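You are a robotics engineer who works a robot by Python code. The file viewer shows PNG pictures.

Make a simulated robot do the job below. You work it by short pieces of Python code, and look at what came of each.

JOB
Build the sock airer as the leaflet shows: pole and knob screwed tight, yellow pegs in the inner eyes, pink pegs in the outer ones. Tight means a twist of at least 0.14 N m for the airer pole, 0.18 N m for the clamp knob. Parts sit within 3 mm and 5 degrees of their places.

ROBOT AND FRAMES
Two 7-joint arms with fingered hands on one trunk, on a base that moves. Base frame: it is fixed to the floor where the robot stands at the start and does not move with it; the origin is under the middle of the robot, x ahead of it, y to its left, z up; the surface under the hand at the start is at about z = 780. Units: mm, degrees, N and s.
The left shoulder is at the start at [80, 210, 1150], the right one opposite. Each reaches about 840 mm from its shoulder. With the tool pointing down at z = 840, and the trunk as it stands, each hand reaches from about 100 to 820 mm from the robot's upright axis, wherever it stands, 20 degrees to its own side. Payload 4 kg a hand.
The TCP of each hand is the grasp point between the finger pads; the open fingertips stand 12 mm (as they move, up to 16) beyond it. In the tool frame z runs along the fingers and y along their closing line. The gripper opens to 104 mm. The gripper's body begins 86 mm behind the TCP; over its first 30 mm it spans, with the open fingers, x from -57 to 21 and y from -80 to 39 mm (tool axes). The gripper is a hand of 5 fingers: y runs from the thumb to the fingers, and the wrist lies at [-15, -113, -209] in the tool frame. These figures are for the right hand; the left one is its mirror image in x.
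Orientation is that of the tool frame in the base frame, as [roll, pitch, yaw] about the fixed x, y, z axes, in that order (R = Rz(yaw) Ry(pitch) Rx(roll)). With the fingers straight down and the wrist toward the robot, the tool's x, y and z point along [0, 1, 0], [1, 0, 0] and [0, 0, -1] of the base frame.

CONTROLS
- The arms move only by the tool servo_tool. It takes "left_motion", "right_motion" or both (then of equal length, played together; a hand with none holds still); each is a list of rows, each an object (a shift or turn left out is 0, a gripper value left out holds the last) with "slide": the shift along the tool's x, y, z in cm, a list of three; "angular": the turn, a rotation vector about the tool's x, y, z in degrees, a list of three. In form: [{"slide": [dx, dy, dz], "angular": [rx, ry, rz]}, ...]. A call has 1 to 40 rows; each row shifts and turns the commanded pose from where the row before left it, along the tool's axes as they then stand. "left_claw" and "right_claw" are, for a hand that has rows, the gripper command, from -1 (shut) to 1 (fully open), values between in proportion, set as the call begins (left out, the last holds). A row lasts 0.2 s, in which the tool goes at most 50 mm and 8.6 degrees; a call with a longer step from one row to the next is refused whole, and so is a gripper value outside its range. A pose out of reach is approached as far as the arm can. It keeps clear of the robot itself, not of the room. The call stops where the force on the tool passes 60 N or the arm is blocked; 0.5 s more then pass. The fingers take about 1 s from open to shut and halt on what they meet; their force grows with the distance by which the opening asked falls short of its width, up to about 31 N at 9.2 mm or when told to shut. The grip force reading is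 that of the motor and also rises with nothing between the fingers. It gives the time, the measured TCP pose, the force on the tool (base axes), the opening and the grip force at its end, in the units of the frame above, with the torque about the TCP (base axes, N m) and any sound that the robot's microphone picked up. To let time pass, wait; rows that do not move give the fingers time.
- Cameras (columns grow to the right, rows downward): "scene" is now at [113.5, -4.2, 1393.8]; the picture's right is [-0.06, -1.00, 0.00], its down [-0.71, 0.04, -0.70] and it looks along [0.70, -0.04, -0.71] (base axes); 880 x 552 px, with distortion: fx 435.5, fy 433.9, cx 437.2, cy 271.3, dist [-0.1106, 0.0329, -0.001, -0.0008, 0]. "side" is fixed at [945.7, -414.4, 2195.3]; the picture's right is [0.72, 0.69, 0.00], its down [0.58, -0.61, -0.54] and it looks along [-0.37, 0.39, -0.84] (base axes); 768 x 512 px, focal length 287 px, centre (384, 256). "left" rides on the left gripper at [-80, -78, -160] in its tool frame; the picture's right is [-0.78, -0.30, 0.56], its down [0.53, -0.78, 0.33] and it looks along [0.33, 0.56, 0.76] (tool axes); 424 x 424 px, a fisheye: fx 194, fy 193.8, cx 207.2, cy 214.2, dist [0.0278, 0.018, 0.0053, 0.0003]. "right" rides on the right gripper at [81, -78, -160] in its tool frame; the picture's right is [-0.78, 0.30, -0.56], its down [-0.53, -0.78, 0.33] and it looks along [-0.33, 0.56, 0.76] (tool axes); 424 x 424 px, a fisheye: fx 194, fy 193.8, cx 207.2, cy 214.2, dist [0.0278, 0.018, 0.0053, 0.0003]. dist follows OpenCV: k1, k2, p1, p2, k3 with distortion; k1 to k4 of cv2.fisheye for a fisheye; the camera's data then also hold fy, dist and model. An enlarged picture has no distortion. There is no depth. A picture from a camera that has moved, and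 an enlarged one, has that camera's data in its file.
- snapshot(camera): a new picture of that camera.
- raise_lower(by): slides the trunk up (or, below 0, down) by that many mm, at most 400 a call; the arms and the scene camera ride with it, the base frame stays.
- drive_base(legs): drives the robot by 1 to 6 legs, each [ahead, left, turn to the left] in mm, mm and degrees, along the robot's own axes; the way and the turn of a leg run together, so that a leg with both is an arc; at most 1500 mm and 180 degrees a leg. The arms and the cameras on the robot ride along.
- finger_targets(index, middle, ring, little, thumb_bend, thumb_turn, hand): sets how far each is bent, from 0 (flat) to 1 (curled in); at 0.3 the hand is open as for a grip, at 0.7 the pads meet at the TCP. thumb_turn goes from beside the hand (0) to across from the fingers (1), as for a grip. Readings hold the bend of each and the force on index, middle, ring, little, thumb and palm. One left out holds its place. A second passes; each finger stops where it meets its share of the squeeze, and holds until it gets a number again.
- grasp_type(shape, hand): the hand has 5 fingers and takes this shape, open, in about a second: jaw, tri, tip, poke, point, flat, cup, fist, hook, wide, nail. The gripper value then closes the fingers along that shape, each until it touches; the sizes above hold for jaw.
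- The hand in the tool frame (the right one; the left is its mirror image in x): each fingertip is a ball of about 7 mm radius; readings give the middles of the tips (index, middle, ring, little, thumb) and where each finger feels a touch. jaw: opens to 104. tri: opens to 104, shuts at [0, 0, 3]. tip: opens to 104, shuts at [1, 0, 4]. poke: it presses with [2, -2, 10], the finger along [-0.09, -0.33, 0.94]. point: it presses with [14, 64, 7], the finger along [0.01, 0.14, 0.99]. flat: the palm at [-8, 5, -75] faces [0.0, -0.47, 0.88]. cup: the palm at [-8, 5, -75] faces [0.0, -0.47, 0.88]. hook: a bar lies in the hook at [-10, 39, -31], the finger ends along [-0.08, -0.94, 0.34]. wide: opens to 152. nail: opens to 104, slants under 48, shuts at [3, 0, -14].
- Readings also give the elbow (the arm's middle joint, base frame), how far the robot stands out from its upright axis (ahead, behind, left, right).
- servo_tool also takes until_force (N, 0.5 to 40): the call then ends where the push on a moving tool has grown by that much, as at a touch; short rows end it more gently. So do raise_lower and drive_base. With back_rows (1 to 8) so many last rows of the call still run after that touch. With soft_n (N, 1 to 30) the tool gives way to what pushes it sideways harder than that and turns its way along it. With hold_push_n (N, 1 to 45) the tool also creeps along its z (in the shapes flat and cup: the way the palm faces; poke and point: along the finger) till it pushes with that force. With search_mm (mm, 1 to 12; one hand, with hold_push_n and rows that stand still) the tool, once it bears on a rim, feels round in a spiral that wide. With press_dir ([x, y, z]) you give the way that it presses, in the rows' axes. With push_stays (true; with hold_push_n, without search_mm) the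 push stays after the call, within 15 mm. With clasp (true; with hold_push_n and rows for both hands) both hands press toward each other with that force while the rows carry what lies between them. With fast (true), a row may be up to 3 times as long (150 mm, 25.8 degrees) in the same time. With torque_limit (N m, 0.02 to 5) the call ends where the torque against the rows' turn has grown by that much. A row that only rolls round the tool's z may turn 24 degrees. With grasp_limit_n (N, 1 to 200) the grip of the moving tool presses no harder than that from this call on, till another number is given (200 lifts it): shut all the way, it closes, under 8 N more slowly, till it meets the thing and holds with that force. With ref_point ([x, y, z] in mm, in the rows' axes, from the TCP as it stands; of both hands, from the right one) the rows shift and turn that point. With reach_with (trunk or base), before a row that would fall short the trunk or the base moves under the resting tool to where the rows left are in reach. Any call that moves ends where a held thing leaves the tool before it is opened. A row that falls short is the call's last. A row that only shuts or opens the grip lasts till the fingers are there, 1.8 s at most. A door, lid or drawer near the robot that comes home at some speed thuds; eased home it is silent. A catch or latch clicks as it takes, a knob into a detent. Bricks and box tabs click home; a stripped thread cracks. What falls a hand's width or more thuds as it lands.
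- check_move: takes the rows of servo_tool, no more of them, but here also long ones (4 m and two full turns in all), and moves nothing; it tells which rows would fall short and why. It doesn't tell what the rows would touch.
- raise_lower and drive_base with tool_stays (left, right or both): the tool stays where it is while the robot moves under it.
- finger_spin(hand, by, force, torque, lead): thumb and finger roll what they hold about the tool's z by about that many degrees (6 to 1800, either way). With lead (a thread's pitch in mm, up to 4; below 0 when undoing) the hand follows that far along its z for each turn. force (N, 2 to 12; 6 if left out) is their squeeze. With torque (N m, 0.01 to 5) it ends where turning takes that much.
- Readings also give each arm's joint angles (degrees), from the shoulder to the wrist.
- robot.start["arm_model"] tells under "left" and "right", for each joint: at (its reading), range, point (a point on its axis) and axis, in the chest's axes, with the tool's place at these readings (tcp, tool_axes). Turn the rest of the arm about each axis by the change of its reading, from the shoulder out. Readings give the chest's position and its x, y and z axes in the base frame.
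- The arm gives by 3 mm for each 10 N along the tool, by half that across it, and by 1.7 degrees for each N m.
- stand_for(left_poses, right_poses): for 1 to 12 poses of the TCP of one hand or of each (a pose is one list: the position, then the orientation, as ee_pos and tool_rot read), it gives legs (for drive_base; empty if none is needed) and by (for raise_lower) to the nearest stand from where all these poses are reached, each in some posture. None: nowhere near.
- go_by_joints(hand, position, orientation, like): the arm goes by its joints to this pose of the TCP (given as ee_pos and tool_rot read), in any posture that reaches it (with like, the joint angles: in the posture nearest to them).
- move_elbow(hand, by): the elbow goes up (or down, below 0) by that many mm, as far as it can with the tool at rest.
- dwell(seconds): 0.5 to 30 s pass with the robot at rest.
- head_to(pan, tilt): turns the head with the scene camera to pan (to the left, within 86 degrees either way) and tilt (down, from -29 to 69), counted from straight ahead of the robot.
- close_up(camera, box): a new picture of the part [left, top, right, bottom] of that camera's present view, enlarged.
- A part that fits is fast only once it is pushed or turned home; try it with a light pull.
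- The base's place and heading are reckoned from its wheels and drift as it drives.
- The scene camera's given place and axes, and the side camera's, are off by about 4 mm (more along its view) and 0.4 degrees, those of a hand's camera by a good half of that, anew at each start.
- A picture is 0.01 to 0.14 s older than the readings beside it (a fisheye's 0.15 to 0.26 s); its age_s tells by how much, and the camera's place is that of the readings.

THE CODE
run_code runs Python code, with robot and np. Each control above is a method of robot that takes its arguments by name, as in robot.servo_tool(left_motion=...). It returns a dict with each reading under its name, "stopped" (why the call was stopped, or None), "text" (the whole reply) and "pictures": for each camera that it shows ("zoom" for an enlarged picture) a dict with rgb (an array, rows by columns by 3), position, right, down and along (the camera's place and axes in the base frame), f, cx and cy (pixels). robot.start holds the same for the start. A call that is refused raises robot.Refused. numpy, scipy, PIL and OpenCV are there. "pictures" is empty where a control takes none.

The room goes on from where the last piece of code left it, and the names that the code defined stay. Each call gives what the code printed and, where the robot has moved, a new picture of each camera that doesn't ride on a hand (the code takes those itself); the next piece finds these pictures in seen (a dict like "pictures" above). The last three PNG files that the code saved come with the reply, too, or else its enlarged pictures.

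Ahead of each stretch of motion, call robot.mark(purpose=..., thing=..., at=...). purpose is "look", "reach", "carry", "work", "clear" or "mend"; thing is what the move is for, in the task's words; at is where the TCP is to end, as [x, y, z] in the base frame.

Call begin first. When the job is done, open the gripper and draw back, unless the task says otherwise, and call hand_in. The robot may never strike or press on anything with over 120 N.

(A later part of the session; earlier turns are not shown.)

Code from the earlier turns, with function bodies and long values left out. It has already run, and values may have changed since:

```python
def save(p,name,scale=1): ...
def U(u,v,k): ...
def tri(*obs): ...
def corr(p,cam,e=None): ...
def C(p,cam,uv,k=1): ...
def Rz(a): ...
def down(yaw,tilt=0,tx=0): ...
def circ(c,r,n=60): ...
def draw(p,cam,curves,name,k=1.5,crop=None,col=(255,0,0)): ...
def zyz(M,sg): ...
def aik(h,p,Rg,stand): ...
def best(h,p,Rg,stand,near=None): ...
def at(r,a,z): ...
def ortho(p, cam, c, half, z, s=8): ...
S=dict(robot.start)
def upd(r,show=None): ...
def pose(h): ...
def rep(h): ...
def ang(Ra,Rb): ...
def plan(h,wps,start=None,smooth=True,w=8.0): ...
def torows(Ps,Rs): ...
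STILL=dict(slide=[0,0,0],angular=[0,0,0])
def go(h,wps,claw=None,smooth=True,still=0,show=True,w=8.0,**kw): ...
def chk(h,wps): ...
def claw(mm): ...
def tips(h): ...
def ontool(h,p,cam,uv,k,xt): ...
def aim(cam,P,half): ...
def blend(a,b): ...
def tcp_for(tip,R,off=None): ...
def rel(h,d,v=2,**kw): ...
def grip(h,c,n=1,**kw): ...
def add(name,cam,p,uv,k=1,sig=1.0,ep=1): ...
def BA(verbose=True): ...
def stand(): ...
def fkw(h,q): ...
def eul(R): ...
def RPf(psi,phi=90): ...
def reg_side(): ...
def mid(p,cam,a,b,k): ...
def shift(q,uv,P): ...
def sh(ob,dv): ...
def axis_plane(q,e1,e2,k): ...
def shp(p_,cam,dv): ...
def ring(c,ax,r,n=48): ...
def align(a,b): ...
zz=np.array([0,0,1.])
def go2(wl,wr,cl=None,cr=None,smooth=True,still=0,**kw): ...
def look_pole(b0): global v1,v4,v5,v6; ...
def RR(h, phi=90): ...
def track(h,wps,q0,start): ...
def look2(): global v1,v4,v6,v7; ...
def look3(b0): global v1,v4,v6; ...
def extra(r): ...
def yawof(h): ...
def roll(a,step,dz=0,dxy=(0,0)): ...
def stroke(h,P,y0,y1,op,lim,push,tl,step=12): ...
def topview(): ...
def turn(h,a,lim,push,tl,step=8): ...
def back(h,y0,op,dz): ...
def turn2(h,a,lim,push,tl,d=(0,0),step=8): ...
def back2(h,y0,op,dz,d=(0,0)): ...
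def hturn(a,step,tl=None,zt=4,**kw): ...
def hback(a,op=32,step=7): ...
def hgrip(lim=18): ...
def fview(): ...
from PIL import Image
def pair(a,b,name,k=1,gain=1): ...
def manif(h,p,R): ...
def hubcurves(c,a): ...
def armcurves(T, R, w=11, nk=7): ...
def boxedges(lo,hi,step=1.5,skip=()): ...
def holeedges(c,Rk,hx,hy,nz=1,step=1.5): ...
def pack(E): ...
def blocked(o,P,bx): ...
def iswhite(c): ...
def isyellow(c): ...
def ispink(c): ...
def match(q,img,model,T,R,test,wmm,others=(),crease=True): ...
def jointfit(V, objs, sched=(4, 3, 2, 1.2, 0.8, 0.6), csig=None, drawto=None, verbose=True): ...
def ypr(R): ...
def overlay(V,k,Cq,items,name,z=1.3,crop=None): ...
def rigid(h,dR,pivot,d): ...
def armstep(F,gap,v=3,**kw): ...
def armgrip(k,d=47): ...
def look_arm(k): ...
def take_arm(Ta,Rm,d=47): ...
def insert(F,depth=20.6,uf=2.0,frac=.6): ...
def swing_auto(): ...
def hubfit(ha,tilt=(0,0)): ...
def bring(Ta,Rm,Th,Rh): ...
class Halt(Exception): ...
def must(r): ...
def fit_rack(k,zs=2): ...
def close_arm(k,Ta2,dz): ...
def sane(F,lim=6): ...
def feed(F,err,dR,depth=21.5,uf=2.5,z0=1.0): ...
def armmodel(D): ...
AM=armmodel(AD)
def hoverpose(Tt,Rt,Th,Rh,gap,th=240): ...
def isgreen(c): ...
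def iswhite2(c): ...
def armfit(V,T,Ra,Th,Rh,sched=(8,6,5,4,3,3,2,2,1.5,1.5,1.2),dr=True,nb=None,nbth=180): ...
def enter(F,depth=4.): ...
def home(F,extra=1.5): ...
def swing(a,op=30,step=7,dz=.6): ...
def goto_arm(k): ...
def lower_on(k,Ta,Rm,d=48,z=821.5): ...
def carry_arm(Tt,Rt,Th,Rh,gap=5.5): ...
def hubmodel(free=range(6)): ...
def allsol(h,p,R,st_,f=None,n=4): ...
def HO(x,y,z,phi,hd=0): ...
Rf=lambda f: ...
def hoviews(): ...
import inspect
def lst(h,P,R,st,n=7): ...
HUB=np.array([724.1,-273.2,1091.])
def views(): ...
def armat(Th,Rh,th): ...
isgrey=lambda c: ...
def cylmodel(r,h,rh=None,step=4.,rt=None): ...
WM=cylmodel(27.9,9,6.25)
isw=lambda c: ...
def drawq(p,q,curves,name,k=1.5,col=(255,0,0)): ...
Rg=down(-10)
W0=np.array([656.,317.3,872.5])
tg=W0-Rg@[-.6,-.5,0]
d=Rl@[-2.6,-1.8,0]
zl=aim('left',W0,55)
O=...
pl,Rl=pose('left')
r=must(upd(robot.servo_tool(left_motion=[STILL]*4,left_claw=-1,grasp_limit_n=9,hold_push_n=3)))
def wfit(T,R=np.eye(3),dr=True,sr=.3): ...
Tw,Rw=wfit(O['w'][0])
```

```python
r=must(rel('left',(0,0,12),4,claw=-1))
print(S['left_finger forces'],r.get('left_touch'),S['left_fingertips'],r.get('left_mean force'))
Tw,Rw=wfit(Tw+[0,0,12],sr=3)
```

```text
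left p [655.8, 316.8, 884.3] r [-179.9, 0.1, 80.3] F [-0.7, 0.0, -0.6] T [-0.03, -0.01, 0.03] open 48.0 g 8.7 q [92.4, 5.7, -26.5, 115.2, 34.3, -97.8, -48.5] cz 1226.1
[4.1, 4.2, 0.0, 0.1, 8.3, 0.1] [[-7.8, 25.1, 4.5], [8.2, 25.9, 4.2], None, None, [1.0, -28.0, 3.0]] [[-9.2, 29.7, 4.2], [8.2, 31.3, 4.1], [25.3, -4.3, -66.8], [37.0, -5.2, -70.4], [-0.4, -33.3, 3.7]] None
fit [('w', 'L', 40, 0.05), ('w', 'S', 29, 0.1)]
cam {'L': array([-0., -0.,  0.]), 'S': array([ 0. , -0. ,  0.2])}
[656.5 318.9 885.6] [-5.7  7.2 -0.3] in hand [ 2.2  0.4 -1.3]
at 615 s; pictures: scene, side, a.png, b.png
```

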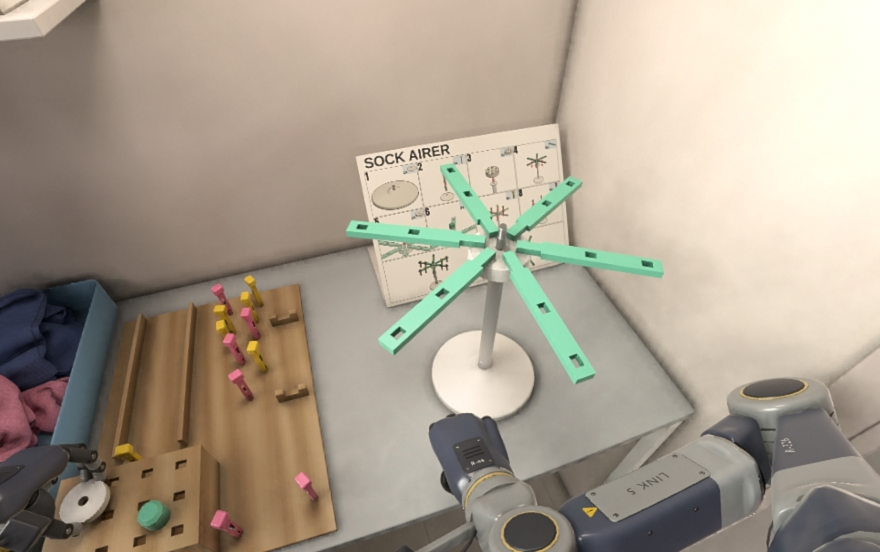

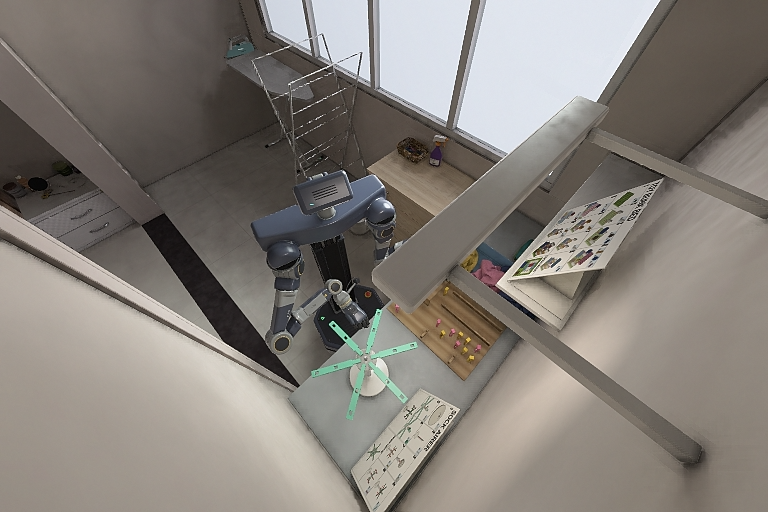

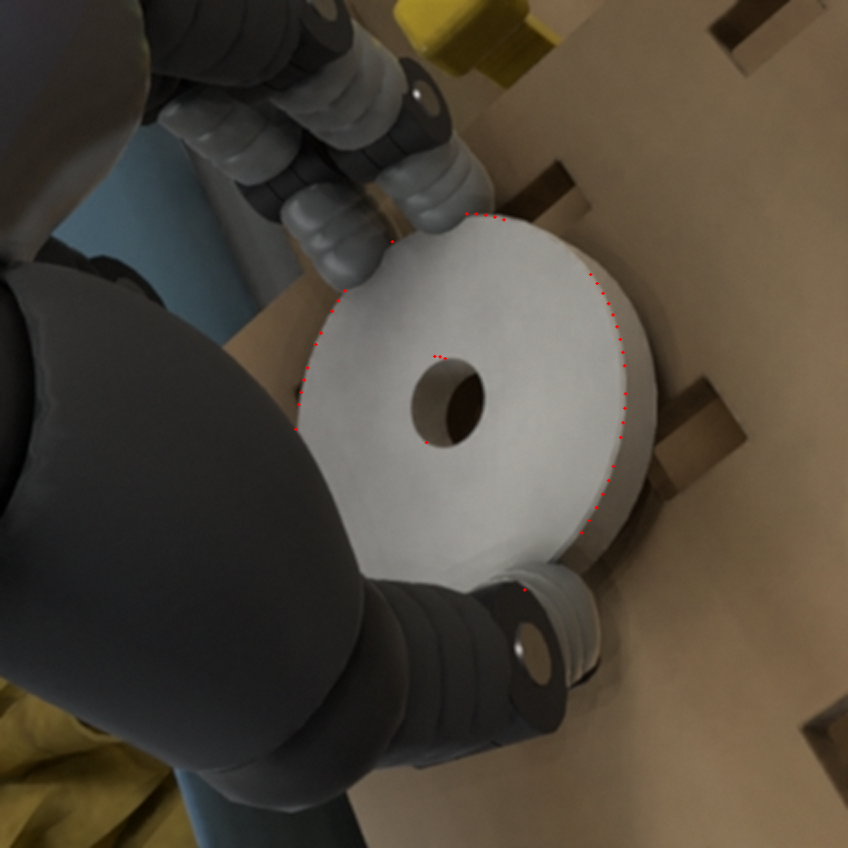

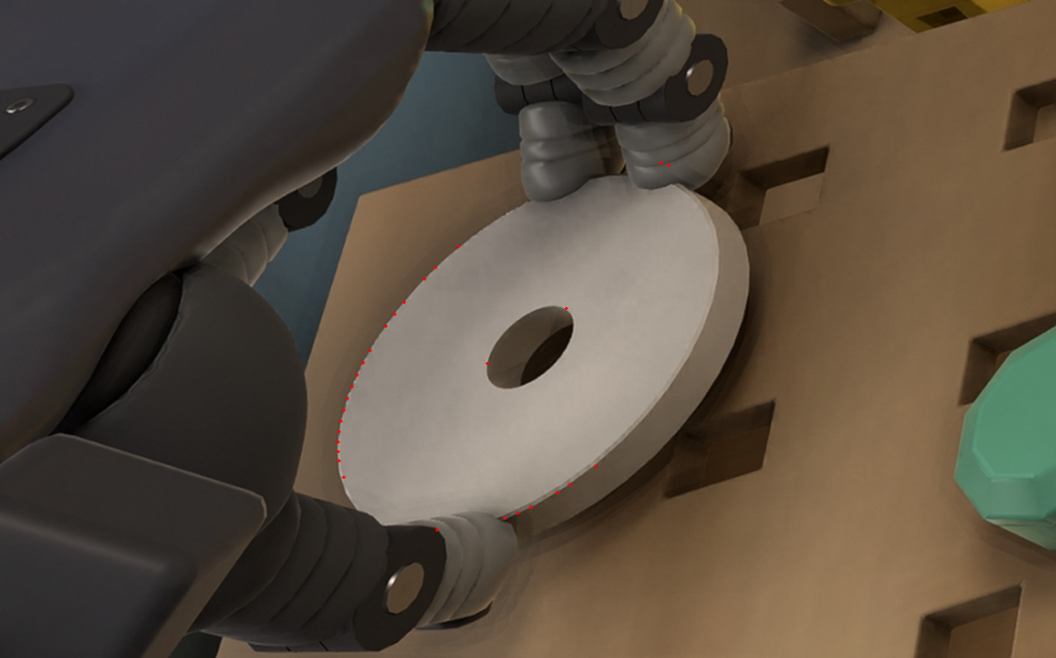

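```python
pl,Rl=pose('left'); Wt=np.array([1.5,-.3,1.5]); Rg=down(-2)
ST=np.array([724.3,-273.2,1126.])
ph=ST+[0,0,9+7]-Rg@Wt; print(ph)
wps=[(pl+[0,0,35],None,15),((715,215,1020),down(-10),36),((730,-10,1170),down(-10),40),((ph[0],ph[1]+30,1175),Rg,40),(ph+[0,0,22],Rg,18),(ph,Rg,8)]
o=track('left',wps,S['left_joint angles'],pose('left'))
for a in o[::3]+o[-1:]: print(a[0].round(),round(a[1],1),round(a[2]),a[3].round())
chk('left',wps)
```

```text
[ 724.5 -274.7 1143.5]
[ 83.   6. -17. 115.  34. -98. -49.] 0.0 17 [387. 161. 924.]
[  71.    9.   -4.  117.   33. -103.  -47.] 0.0 12 [402. 171. 925.]
[  62.   16.   -6.  123.   31. -110.  -32.] 0.0 5 [428. 195. 931.]
[  59.   30.  -22.  126.   33. -115.   -7.] 4.6 0 [479. 246. 956.]
[  62.   62.  -51.  126.   54. -111.   38.] 0.0 4 [ 552.  349. 1074.]
[  51.   97.  -61.  116.   74. -100.   66.] 0.0 15 [ 619.  338. 1252.]
[  28.  108.  -70.  102.   75. -100.   80.] 0.0 15 [ 663.  231. 1313.]
[   2.  109.  -79.   81.   70. -103.   85.] 0.0 12 [ 670.  104. 1320.]
[ -11.  106.  -82.   66.   64. -103.   84.] 0.0 12 [ 656.   37. 1305.]
[ -12.  103.  -81.   67.   61. -102.   85.] 0.0 13 [ 658.   34. 1290.]
[ -11.  103.  -81.   67.   61. -102.   85.] 0.0 13 [ 659.   34. 1288.]
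28 every row is in reach
left fingertips at the last pose, as now bent (base frame): [[752.0, -287.0, 1136.0], [754.0, -270.0, 1136.0], [718.0, -252.0, 1207.0], [719.0, -240.0, 1212.0], [690.0, -275.0, 1137.0]]
at 615 s; pictures: scene, side
```

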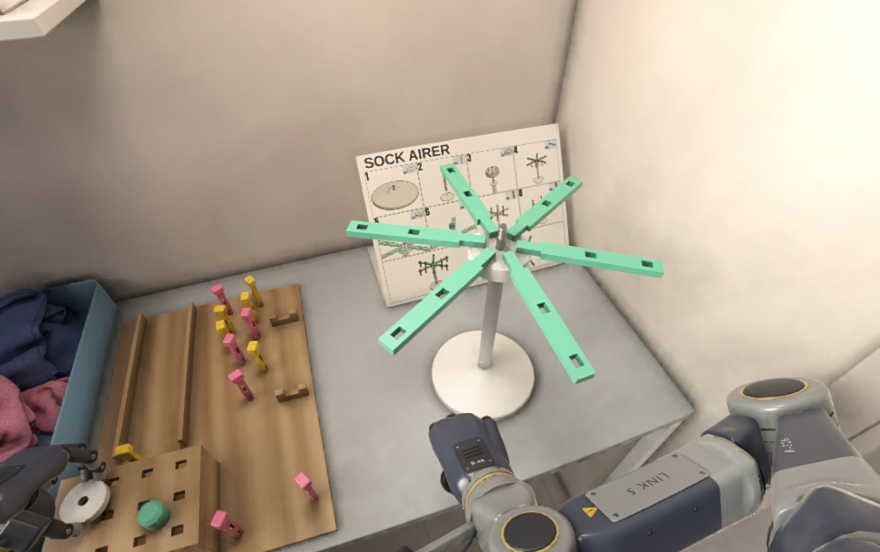

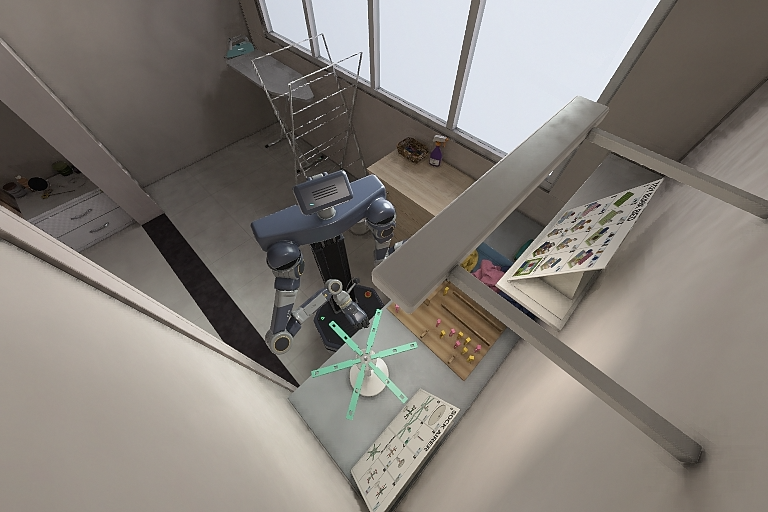

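```python
PS=dict(stud=aim('scene',HUB+[0,0,15],24),pegs=aim('scene',[910,125,850],45),p10=aim('scene',[595,100,850],50),knob=aim('scene',[612,228,880],24),knobL=aim('left',[612,228,880],36),y9L=aim('left',[722,285,860],36),y9S=aim('scene',[722,285,860],24))
must(go('left',wps,claw=-1,still=1)); print(S['left_elbow'],S['left_finger forces'],r.get('left_touch'))
pl,Rl=pose('left'); Tw=pl+Rl@Wt
cur=[ring(Tw,zz,27.9),ring(Tw,zz,6.25),ring(Tw-[0,0,9],zz,27.9),ring(ST,zz,4),ring(ST-[0,0,17],zz,6)]
zl=aim('left',Tw-[0,0,10],50); draw(zl,'left',cur,'a.png',2)
zs=aim('scene',Tw-[0,0,15],36); draw(zs,'scene',cur,'b.png',1.3)
zr=aim('right',Tw-[0,0,15],36); draw(zr,'right',cur,'c.png',2)
```

```text
left p [723.7, -276.5, 1139.1] r [-179.8, 0.0, 88.0] F [-0.7, -1.0, 0.0] T [0.01, 0.03, 0.01] open 47.5 g 9.0 q [-11.2, 104.6, -84.9, 67.5, 64.1, -100.2, 86.6] cz 1226.8
[655.9, 35.4, 1297.8] [4.1, 4.2, 0.0, 0.0, 8.1, 0.0] [[-7.8, 25.1, 4.5], [8.2, 25.9, 4.2], None, None, [1.0, -28.0, 3.0]]
at 622 s; pictures: scene, side, a.png, b.png, c.png
```

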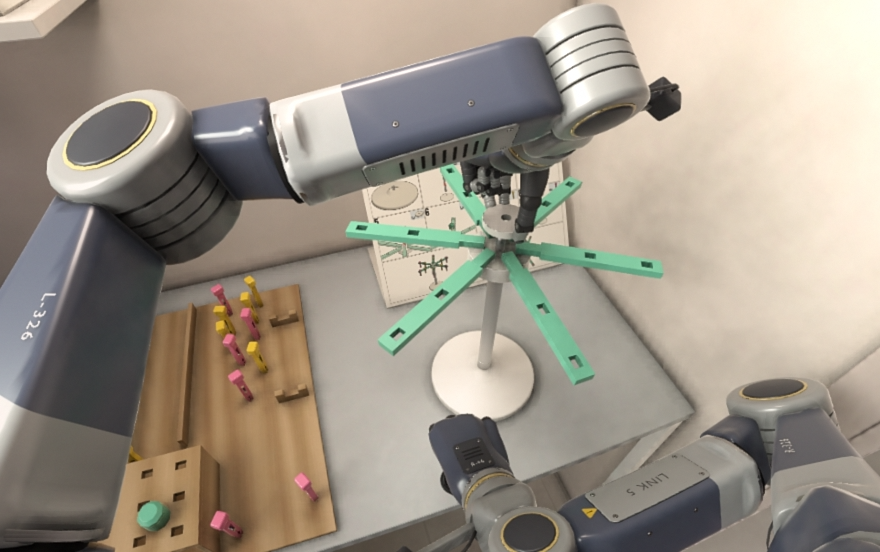

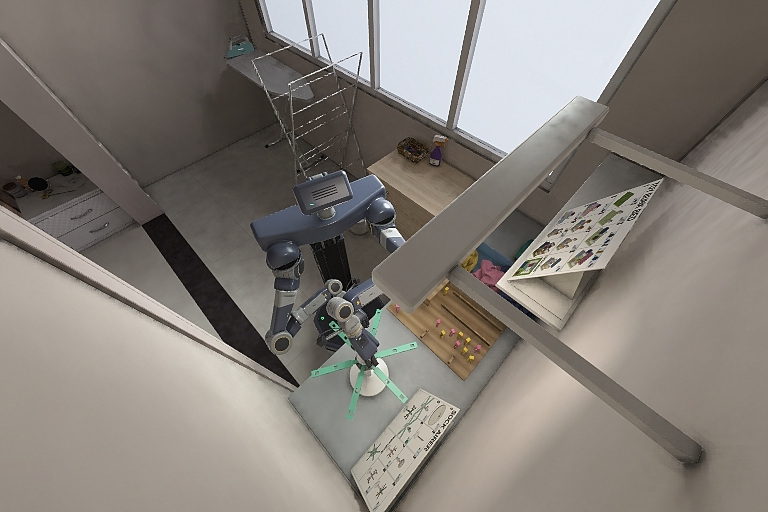

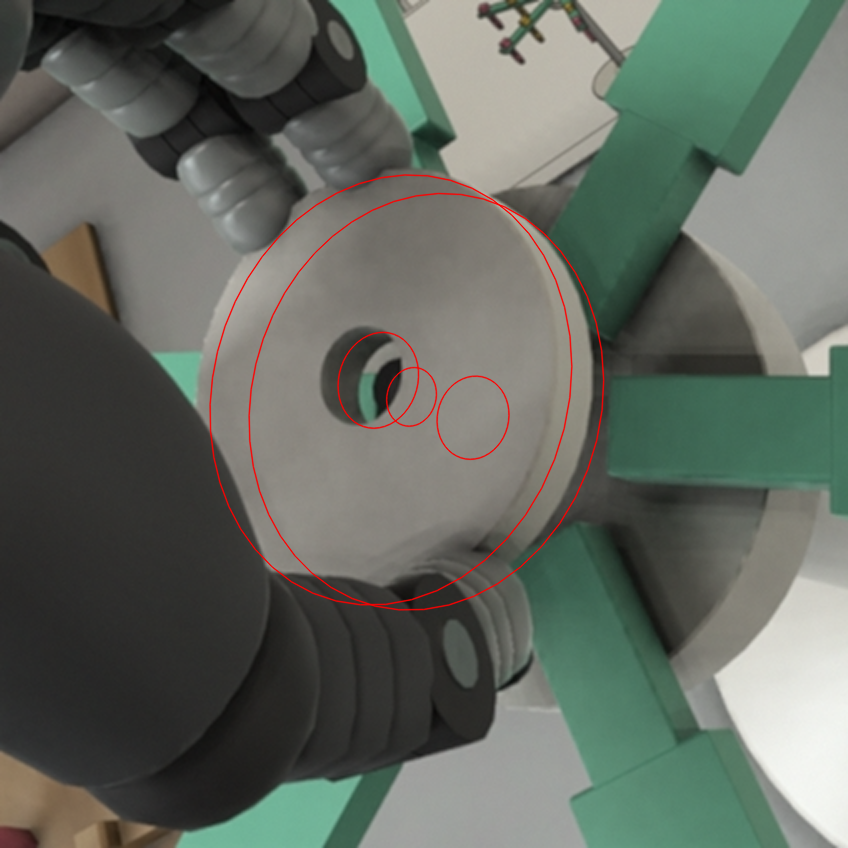

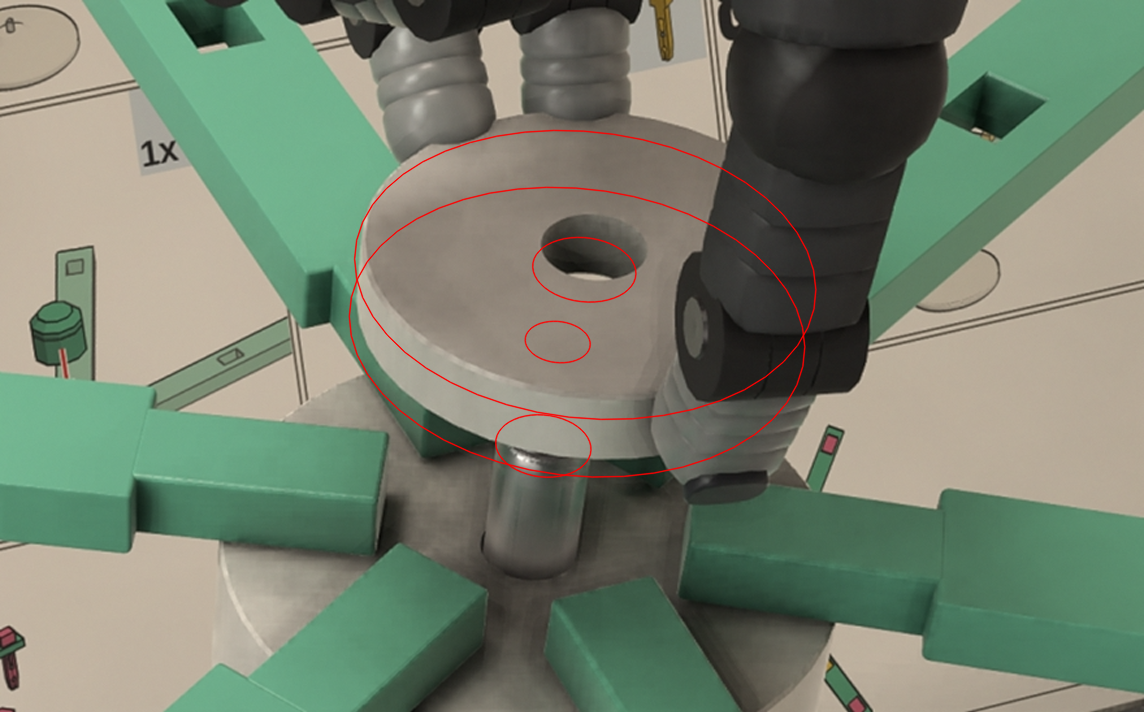

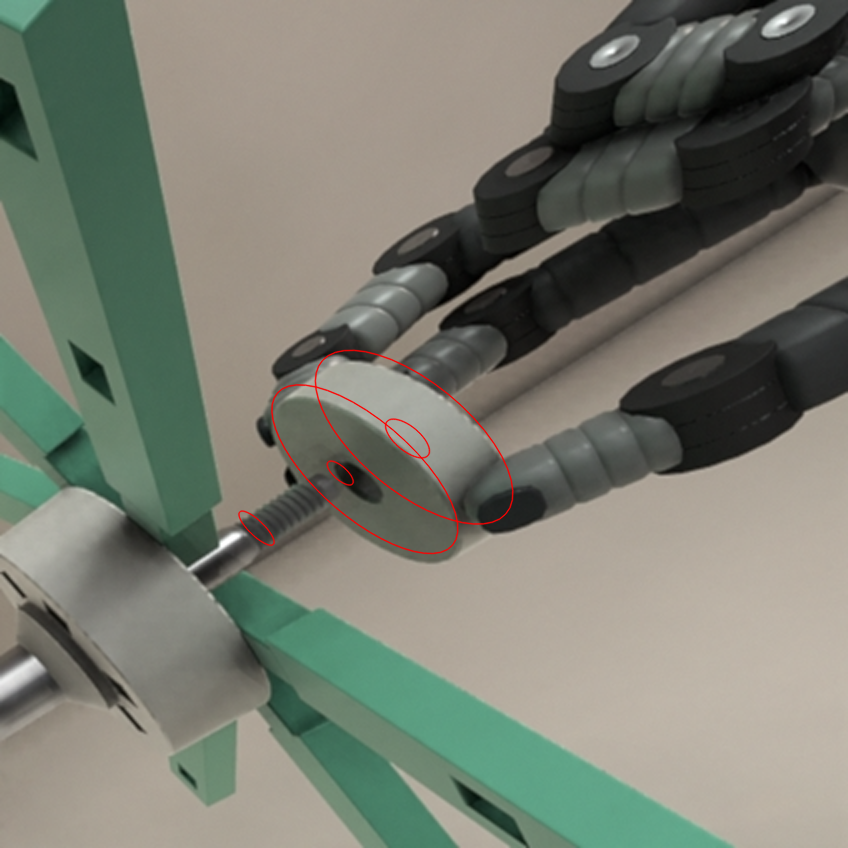

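```python
src=inspect.getsource(match)
src=src.replace("ins=samp(X-3*h);ou=samp(X+3*h); good=test(ins)\n    good&=np.where(sil[i][:,None],~test(ou),True); good&=np.where(cre[i][:,None],test(ou),True)",
"if test is None: good=np.ones(G.shape,bool)\n    else:\n        ins=samp(X-3*h);ou=samp(X+3*h); good=test(ins)\n        good&=np.where(sil[i][:,None],~test(ou),True); good&=np.where(cre[i][:,None],test(ou),True)")
assert 'test is None' in src
exec(src)
def shaft(r,z0,z1,n=36,step=1.):
    E=[]
    for a in np.arange(0,360,360/n):
        for z in np.arange(z0,z1,step): E.append((Rz(a)@[r,0,z],zz*1.,Rz(a-180/n)@[1,0,0],Rz(a+180/n)@[1,0,0],0))
    return E
hT,e=tri(C(zl,'left',(361,375),2),C(zs,'scene',(595,247),1.3)); print(hT,e)
V=dict(L=aim('left',Tw-[0,0,10],80),L2=zl,S=aim('scene',HUB+[0,0,10],60),S2=zs,R=zr)
Th,Rh=HUB.copy(),Rz(.3)
objs=dict(w=dict(model=WM,T=hT,R=np.eye(3),test=None,sig=[2,2,2,1.5,1.5,.01],crease=False,views='LS'))
for th in (180,120,240,300,60):
    T_,R_=armat(Th,Rh,th); objs['n%d'%th]=dict(model=AM,T=T_,R=R_,test=isgreen,sig=[2,2,2,2,2,3])
Qr=corr(zr,'right')
O,Cq,cov=jointfit(V,objs,sched=(3,2.5,2,2,1.5,1.2,1),csig=dict(R=4),drawto=dict(L2=('a.png',2),S2=('b.png',1.3),R=('c.png',2)))
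cs=[]
for n in O:
    T_,R_=O[n]
    if n!='w': c=T_+R_@[26.3,0,-9.8]; cs.append(c); print(n,c.round(2),ypr(R_))
print('centre',np.mean(cs,0),'washer',O['w'][0],ypr(O['w'][1]))
```

```text
[ 722.7 -275.4 1141.8] [0.4, 0.4]
fit [('w', 'L', 47, 0.21), ('w', 'L2', 76, 0.18), ('w', 'S', 85, 0.15), ('w', 'S2', 89, 0.16), ('n180', 'L', 42, 0.06), ('n180', 'L2', 53, 0.08), ('n180', 'S', 97, 0.08), ('n180', 'S2', 37, 0.06), ('n180', 'R', 7, 0.1), ('n120', 'L', 41, 0.08), ('n120', 'L2', 7, 0.14), ('n120', 'S', 139, 0.09), ('n120', 'S2', 62, 0.08), ('n120', 'R', 2, 0.12), ('n240', 'L', 62, 0.07), ('n240', 'L2', 53, 0.07), ('n240', 'S', 135, 0.11), ('n240', 'S2', 75, 0.09), ('n240', 'R', 3, 0.14), ('n300', 'L', 77, 0.08), ('n300', 'L2', 56, 0.08), ('n300', 'S', 115, 0.08), ('n300', 'S2', 72, 0.06), ('n60', 'L', 2, 0.06), ('n60', 'L2', 5, 0.29), ('n60', 'S', 138, 0.1), ('n60', 'S2', 68, 0.08), ('n60', 'R', 2, 0.17)]
cam {'L': array([-1.7, -0.2, -0. ]), 'L2': array([-1.8, -0.4,  0.7]), 'S': array([ 0.6, -0.2, -0.6]), 'S2': array([ 0.4, -0. , -0.4]), 'R': array([ 2.6, -1.4,  2.5])}
n180 [ 723.7 -272.3 1093.4] [ 1.3 -1.8  0.1]
n120 [ 723.8 -272.6 1093.2] [ -1.7  -1.7 -59.9]
n240 [ 723.9 -272.5 1092.8] [-0.5 -1.3 59.9]
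n300 [ 723.6 -272.5 1093.1] [  1.7  -1.7 120. ]
n60 [ 724.4 -273.3 1092.7] [  -0.2   -1.4 -119.2]
centre [ 723.9 -272.6 1093.1] washer [ 722.  -275.  1141.5] [-1.   0.4 -0. ]
at 622 s; pictures: a.png, b.png, c.png
```

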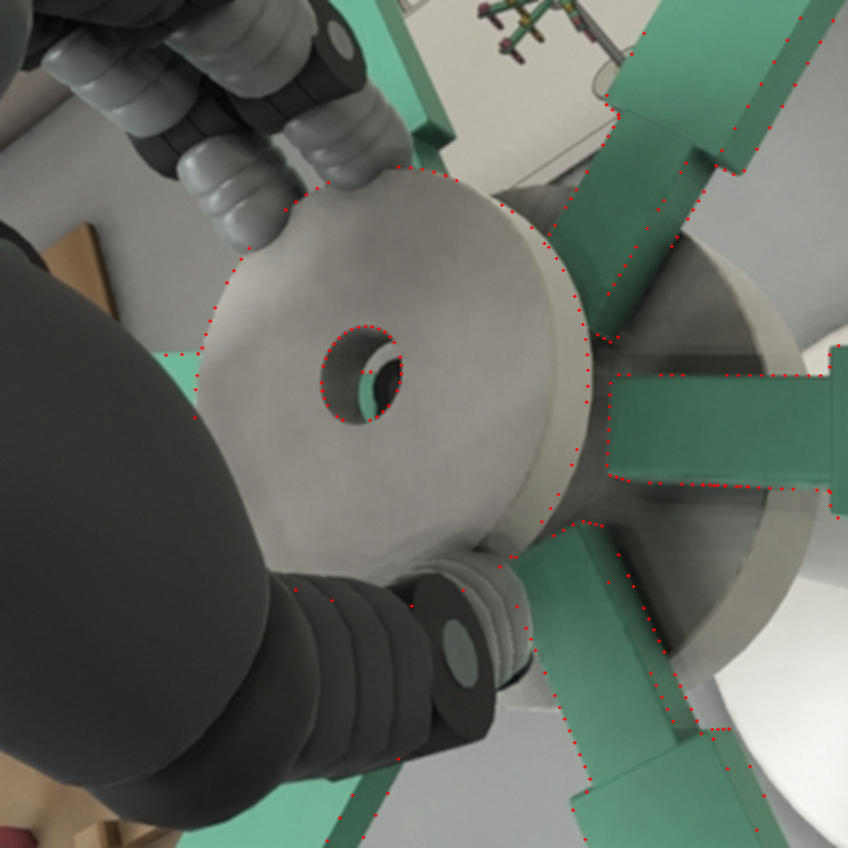

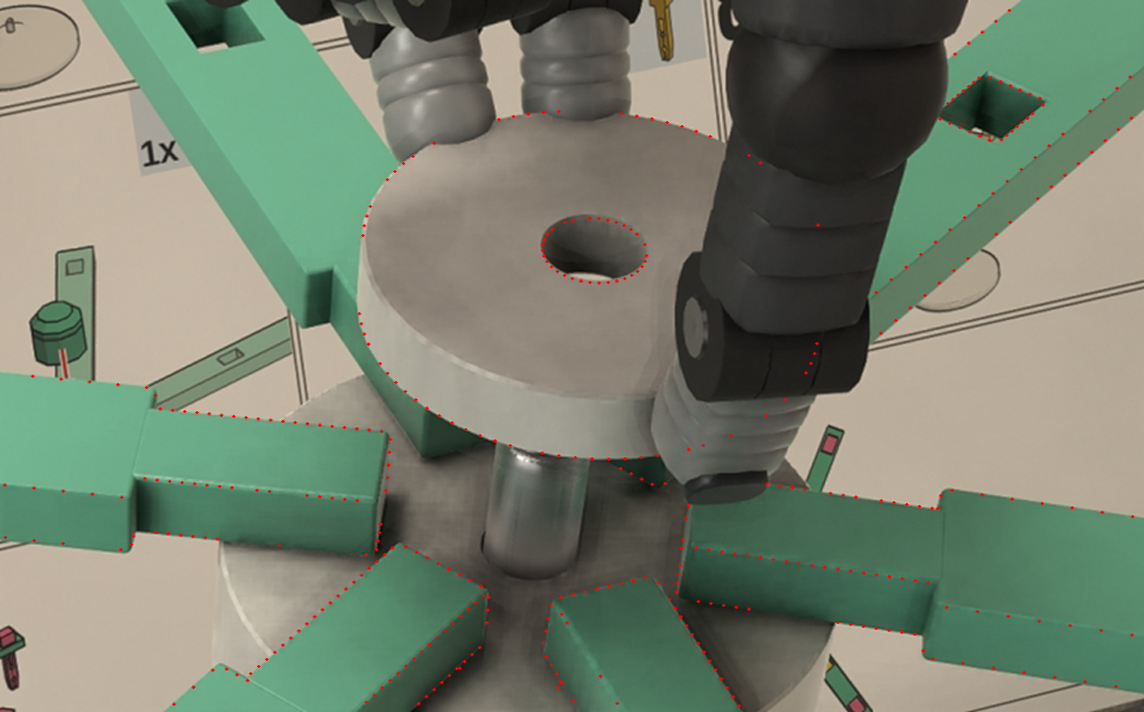

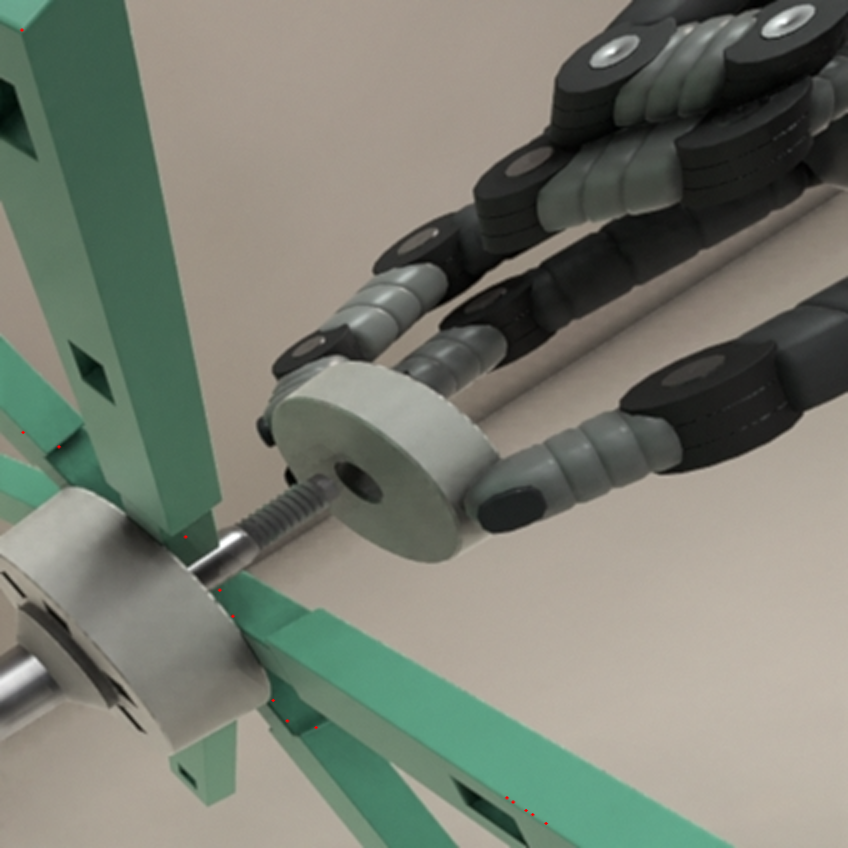

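```python
pl,Rl=pose('left'); d=np.array([1.9,2.4,0])
r=go('left',[(pl+d+[0,0,-1],None,2),(pl+d+[0,0,-18],None,3)],claw=-1,until_force=2,smooth=False)
print(S['left_finger forces'],r.get('left_touch'))
def washfit(Tw,dr=True):
    V=dict(L=aim('left',Tw-[0,0,10],80),L2=aim('left',Tw-[0,0,5],45),S=aim('scene',HUB+[0,0,10],60),S2=aim('scene',Tw-[0,0,8],30))
    objs=dict(w=dict(model=WM,T=Tw,R=np.eye(3),test=None,sig=[2,2,2,1.5,1.5,.01],crease=False,views='LS'))
    for th in (180,120,240,300):
        objs['n%d'%th]=dict(model=AM,T=OA['n%d'%th][0],R=OA['n%d'%th][1],test=isgreen,sig=[.5,.5,.5,1,1,1])
    O,Cq,cov=jointfit(V,objs,sched=(3,2.5,2,2,1.5,1.2,1),drawto=dict(L2=('a.png',2),S2=('b.png',1.3)) if dr else None)
    c=np.mean([O[n][0]+O[n][1]@[26.3,0,-9.8] for n in O if n!='w'],0); print('centre',c,'washer-centre',O['w'][0]-c,ypr(O['w'][1])); return O,Cq,V,c
OA=O
O2,Cq,V,c=washfit(O['w'][0]+pose('left')[0]-pl)
save(aim('right',HUB+[0,0,25],36),'c.png',2)
```

```text
left p [725.8, -274.8, 1122.8] r [-179.8, 0.0, 88.0] F [0.5, -0.2, 0.2] T [0.01, 0.01, -0.04] open 47.5 g 8.7 q [-10.6, 103.7, -86.7, 68.8, 64.3, -98.4, 88.1] cz 1225.6
[4.2, 4.2, 0.0, 0.0, 8.3, 0.0] [[-8.1, 25.3, 4.6], [7.4, 25.7, 3.3], None, None, [0.2, -28.2, 2.8]]
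fit [('w', 'L', 61, 0.14), ('w', 'L2', 88, 0.07), ('w', 'S', 84, 0.12), ('w', 'S2', 89, 0.11), ('n180', 'L', 59, 0.08), ('n180', 'L2', 37, 0.1), ('n180', 'S', 91, 0.07), ('n180', 'S2', 32, 0.06), ('n120', 'L', 39, 0.14), ('n120', 'S', 133, 0.11), ('n120', 'S2', 52, 0.06), ('n240', 'L', 49, 0.13), ('n240', 'L2', 35, 0.1), ('n240', 'S', 107, 0.11), ('n240', 'S2', 48, 0.04), ('n300', 'L', 58, 0.09), ('n300', 'L2', 42, 0.08), ('n300', 'S', 121, 0.09), ('n300', 'S2', 35, 0.1)]
cam {'L': array([-0.7,  1.3,  2.8]), 'L2': array([-0.2,  1.7,  1.3]), 'S': array([ 0.2, -0.2, -0.2]), 'S2': array([0.1, 0.1, 0.1])}
centre [ 723.7 -272.6 1093.1] washer-centre [-0.9 -0.7 32.5] [-1.2  1.2 -0. ]
at 624 s; pictures: scene, side, a.png, b.png, c.png
```

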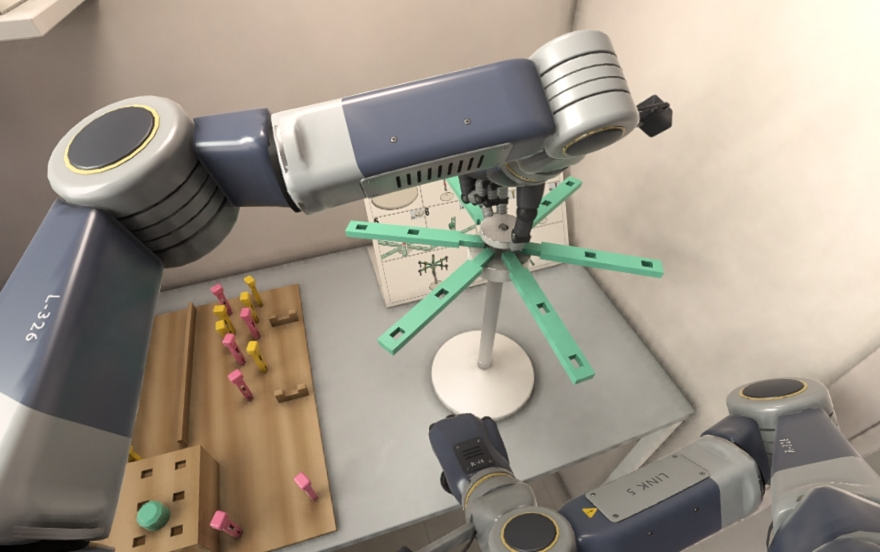

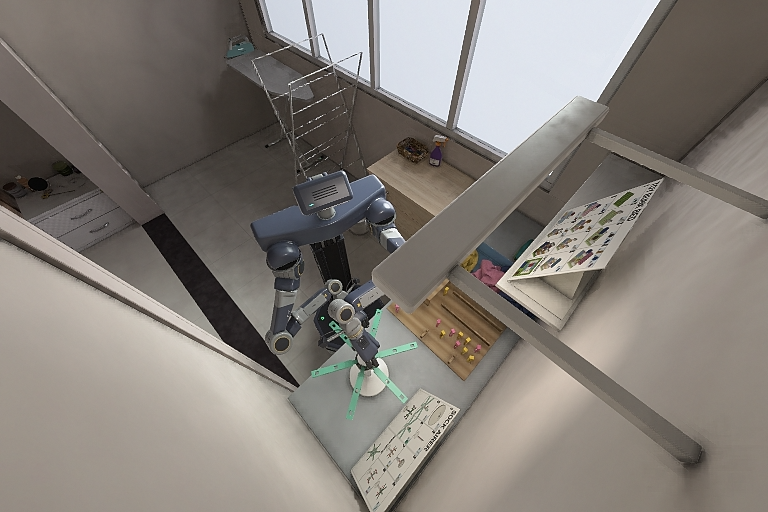

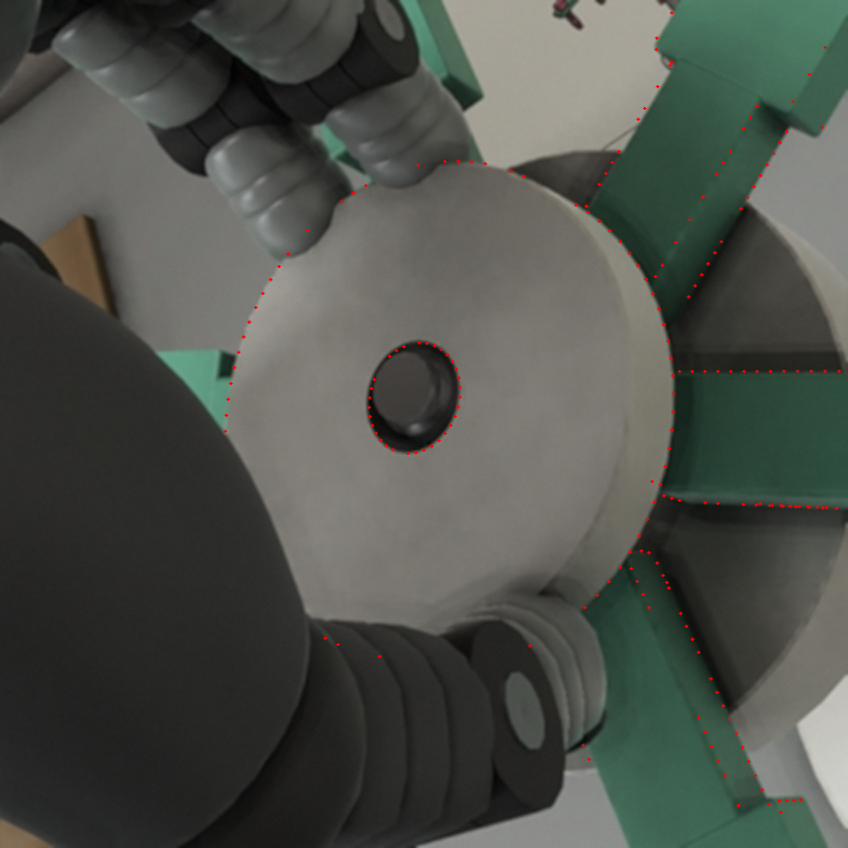

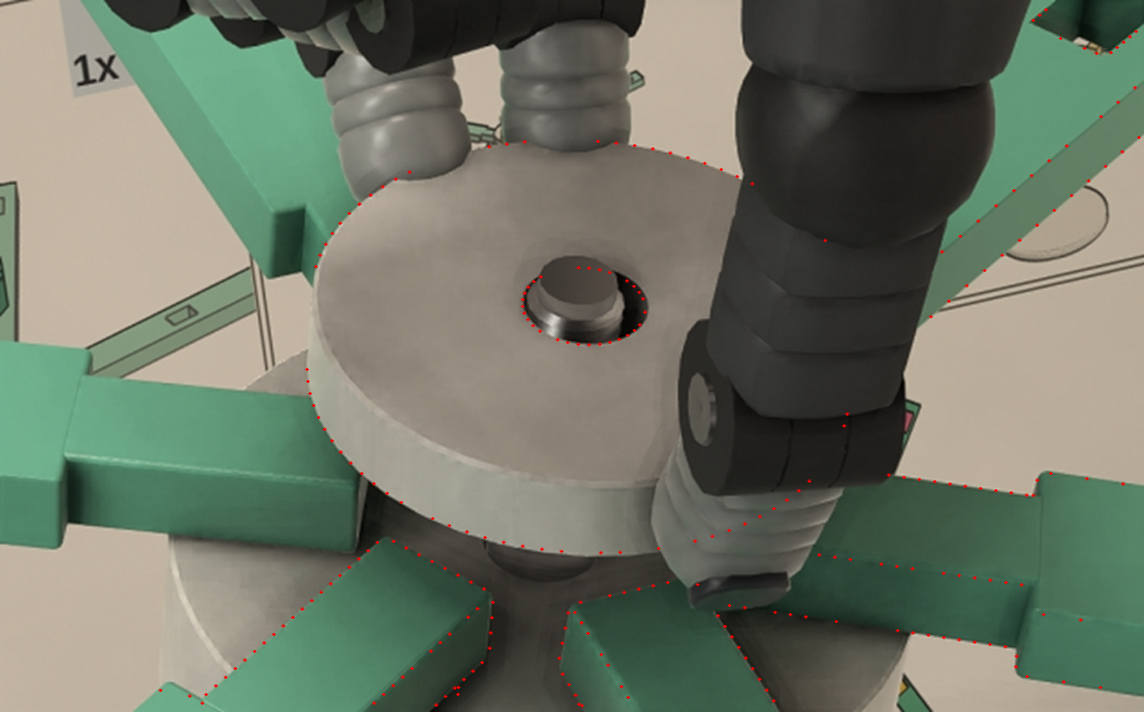

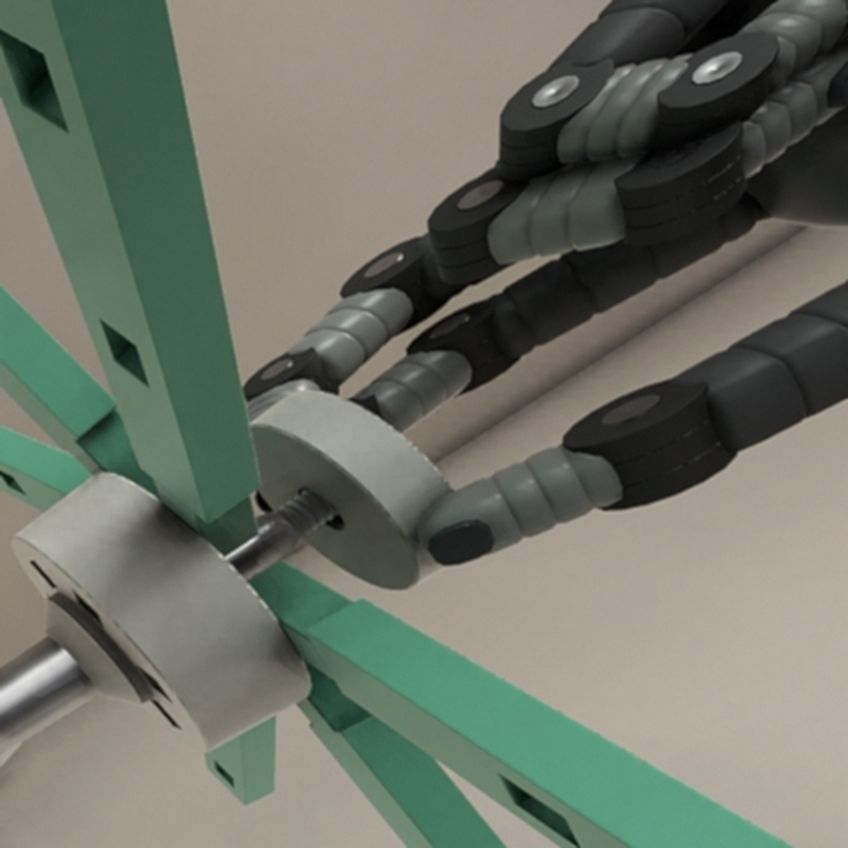

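```python
st,e=tri((Cq['L2'],U(402,387,2)),(Cq['S2'],U(578.5,280,1.3))); hl,e2=tri((Cq['L2'],U(414,397.5,2)),(Cq['S2'],U(585.5,304.5,1.3)))
print(st,e,hl,e2,st-hl,O2['w'][0])
drawq(V['L2'],Cq['L2'],[ring(st,zz,3.9,30),ring(hl,zz,6.25,40)],'a.png',4); drawq(V['S2'],Cq['S2'],[ring(st,zz,3.9,30),ring(hl,zz,6.25,40)],'b.png',3)
a=Image.open('a.png').crop((650,600,1000,980)); b=Image.open('b.png').crop((1170,500,1550,880)); im=Image.new('RGB',(730,380)); im.paste(a,(0,0)); im.paste(b,(350,0)); im.resize((1460,760)).save('a.png'); import os; os.remove('b.png')
```

```text
[ 723.9 -273.3 1127.7] [0.4, 0.4] [ 722.7 -273.5 1125.8] [0.0, 0.0] [1.3 0.2 1.9] [ 722.8 -273.3 1125.6]
at 624 s; pictures: a.png
```

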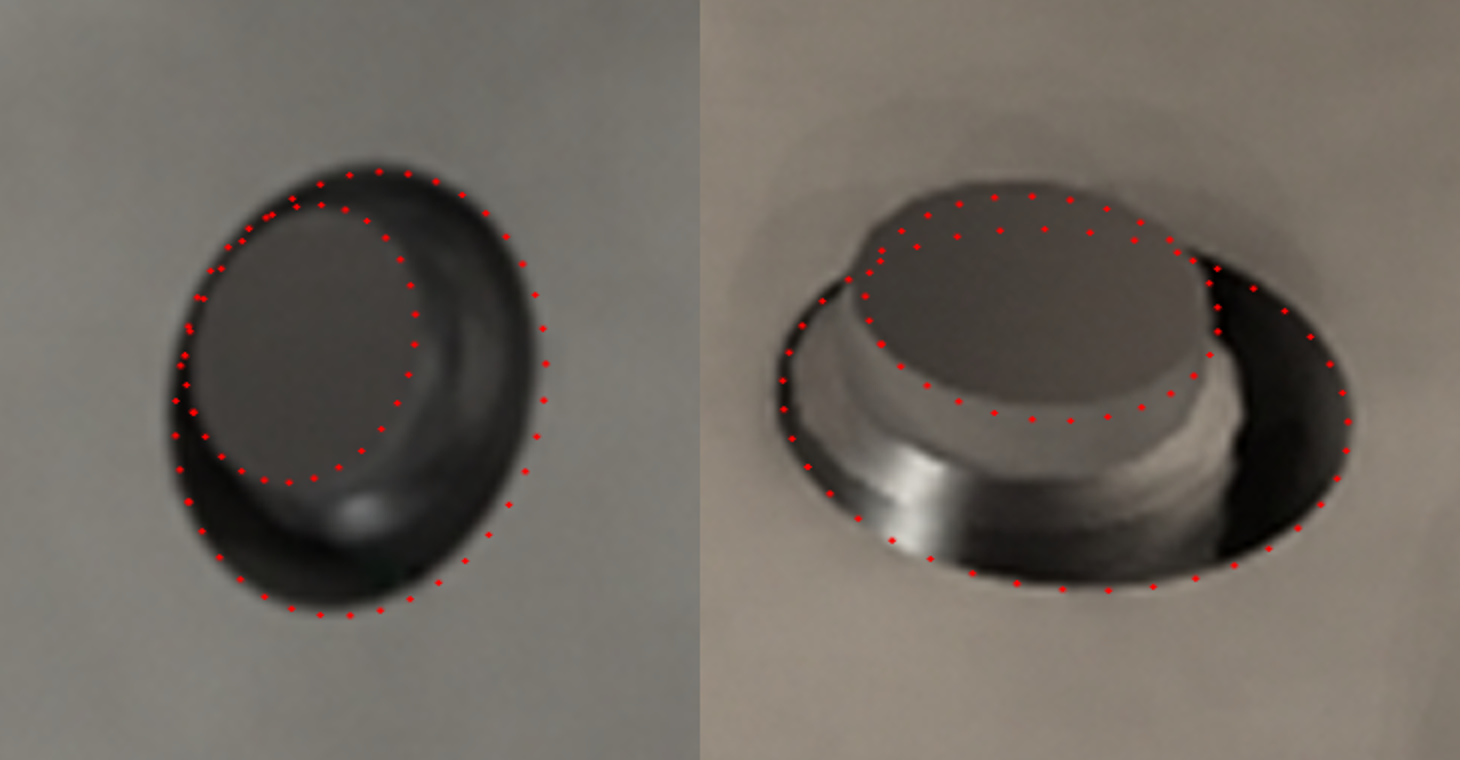

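```python
pl,Rl=pose('left'); d=np.array([1.15,.55,0])
r=go('left',[(pl+d+[0,0,-1.5],None,1),(pl+d+[0,0,-15],None,1.3)],claw=-1,until_force=2,smooth=False)
print(S['left_finger forces'],r.get('left_touch'))
O2,Cq,V,c=washfit(O2['w'][0]+pose('left')[0]-pl)
save(aim('right',HUB+[0,0,25],36),'c.png',2)
```

```text
STOPPED: stopped in row 13 (left hand): the force on the tool changed by as much as was asked; the commanded pose now lies on the row's line, as far along as the tool got
left p [725.6, -274.1, 1111.1] r [-179.8, 0.0, 88.0] F [0.0, 1.3, 0.2] T [0.0, 0.0, 0.01] open 47.8 g 9.3 q [-10.2, 102.2, -87.1, 69.7, 63.2, -97.8, 89.0] cz 1225.6
[4.0, 5.0, 0.1, 0.0, 8.6, 0.0] [[-8.4, 25.9, 3.8], [6.7, 26.5, 2.8], None, None, [-0.6, -28.3, 2.9]]
fit [('w', 'L', 58, 0.07), ('w', 'L2', 77, 0.07), ('w', 'S', 82, 0.08), ('w', 'S2', 86, 0.09), ('n180', 'L', 51, 0.09), ('n180', 'L2', 33, 0.06), ('n180', 'S', 76, 0.07), ('n180', 'S2', 34, 0.1), ('n120', 'L', 43, 0.07), ('n120', 'L2', 1, 0.16), ('n120', 'S', 122, 0.08), ('n120', 'S2', 55, 0.07), ('n240', 'L', 47, 0.07), ('n240', 'L2', 26, 0.06), ('n240', 'S', 107, 0.11), ('n240', 'S2', 35, 0.05), ('n300', 'L', 51, 0.08), ('n300', 'L2', 44, 0.11), ('n300', 'S', 114, 0.09), ('n300', 'S2', 19, 0.19)]
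cam {'L': array([-1.9,  0.1,  1. ]), 'L2': array([-1.9,  0.1,  1.2]), 'S': array([ 0.4, -0.1, -0.4]), 'S2': array([ 0.2,  0.1, -0. ])}
centre [ 723.8 -272.5 1093.2] washer-centre [-0.  -0.4 19.2] [-0.5  0.2 -0. ]
at 627 s; pictures: scene, side, a.png, b.png, c.png
```

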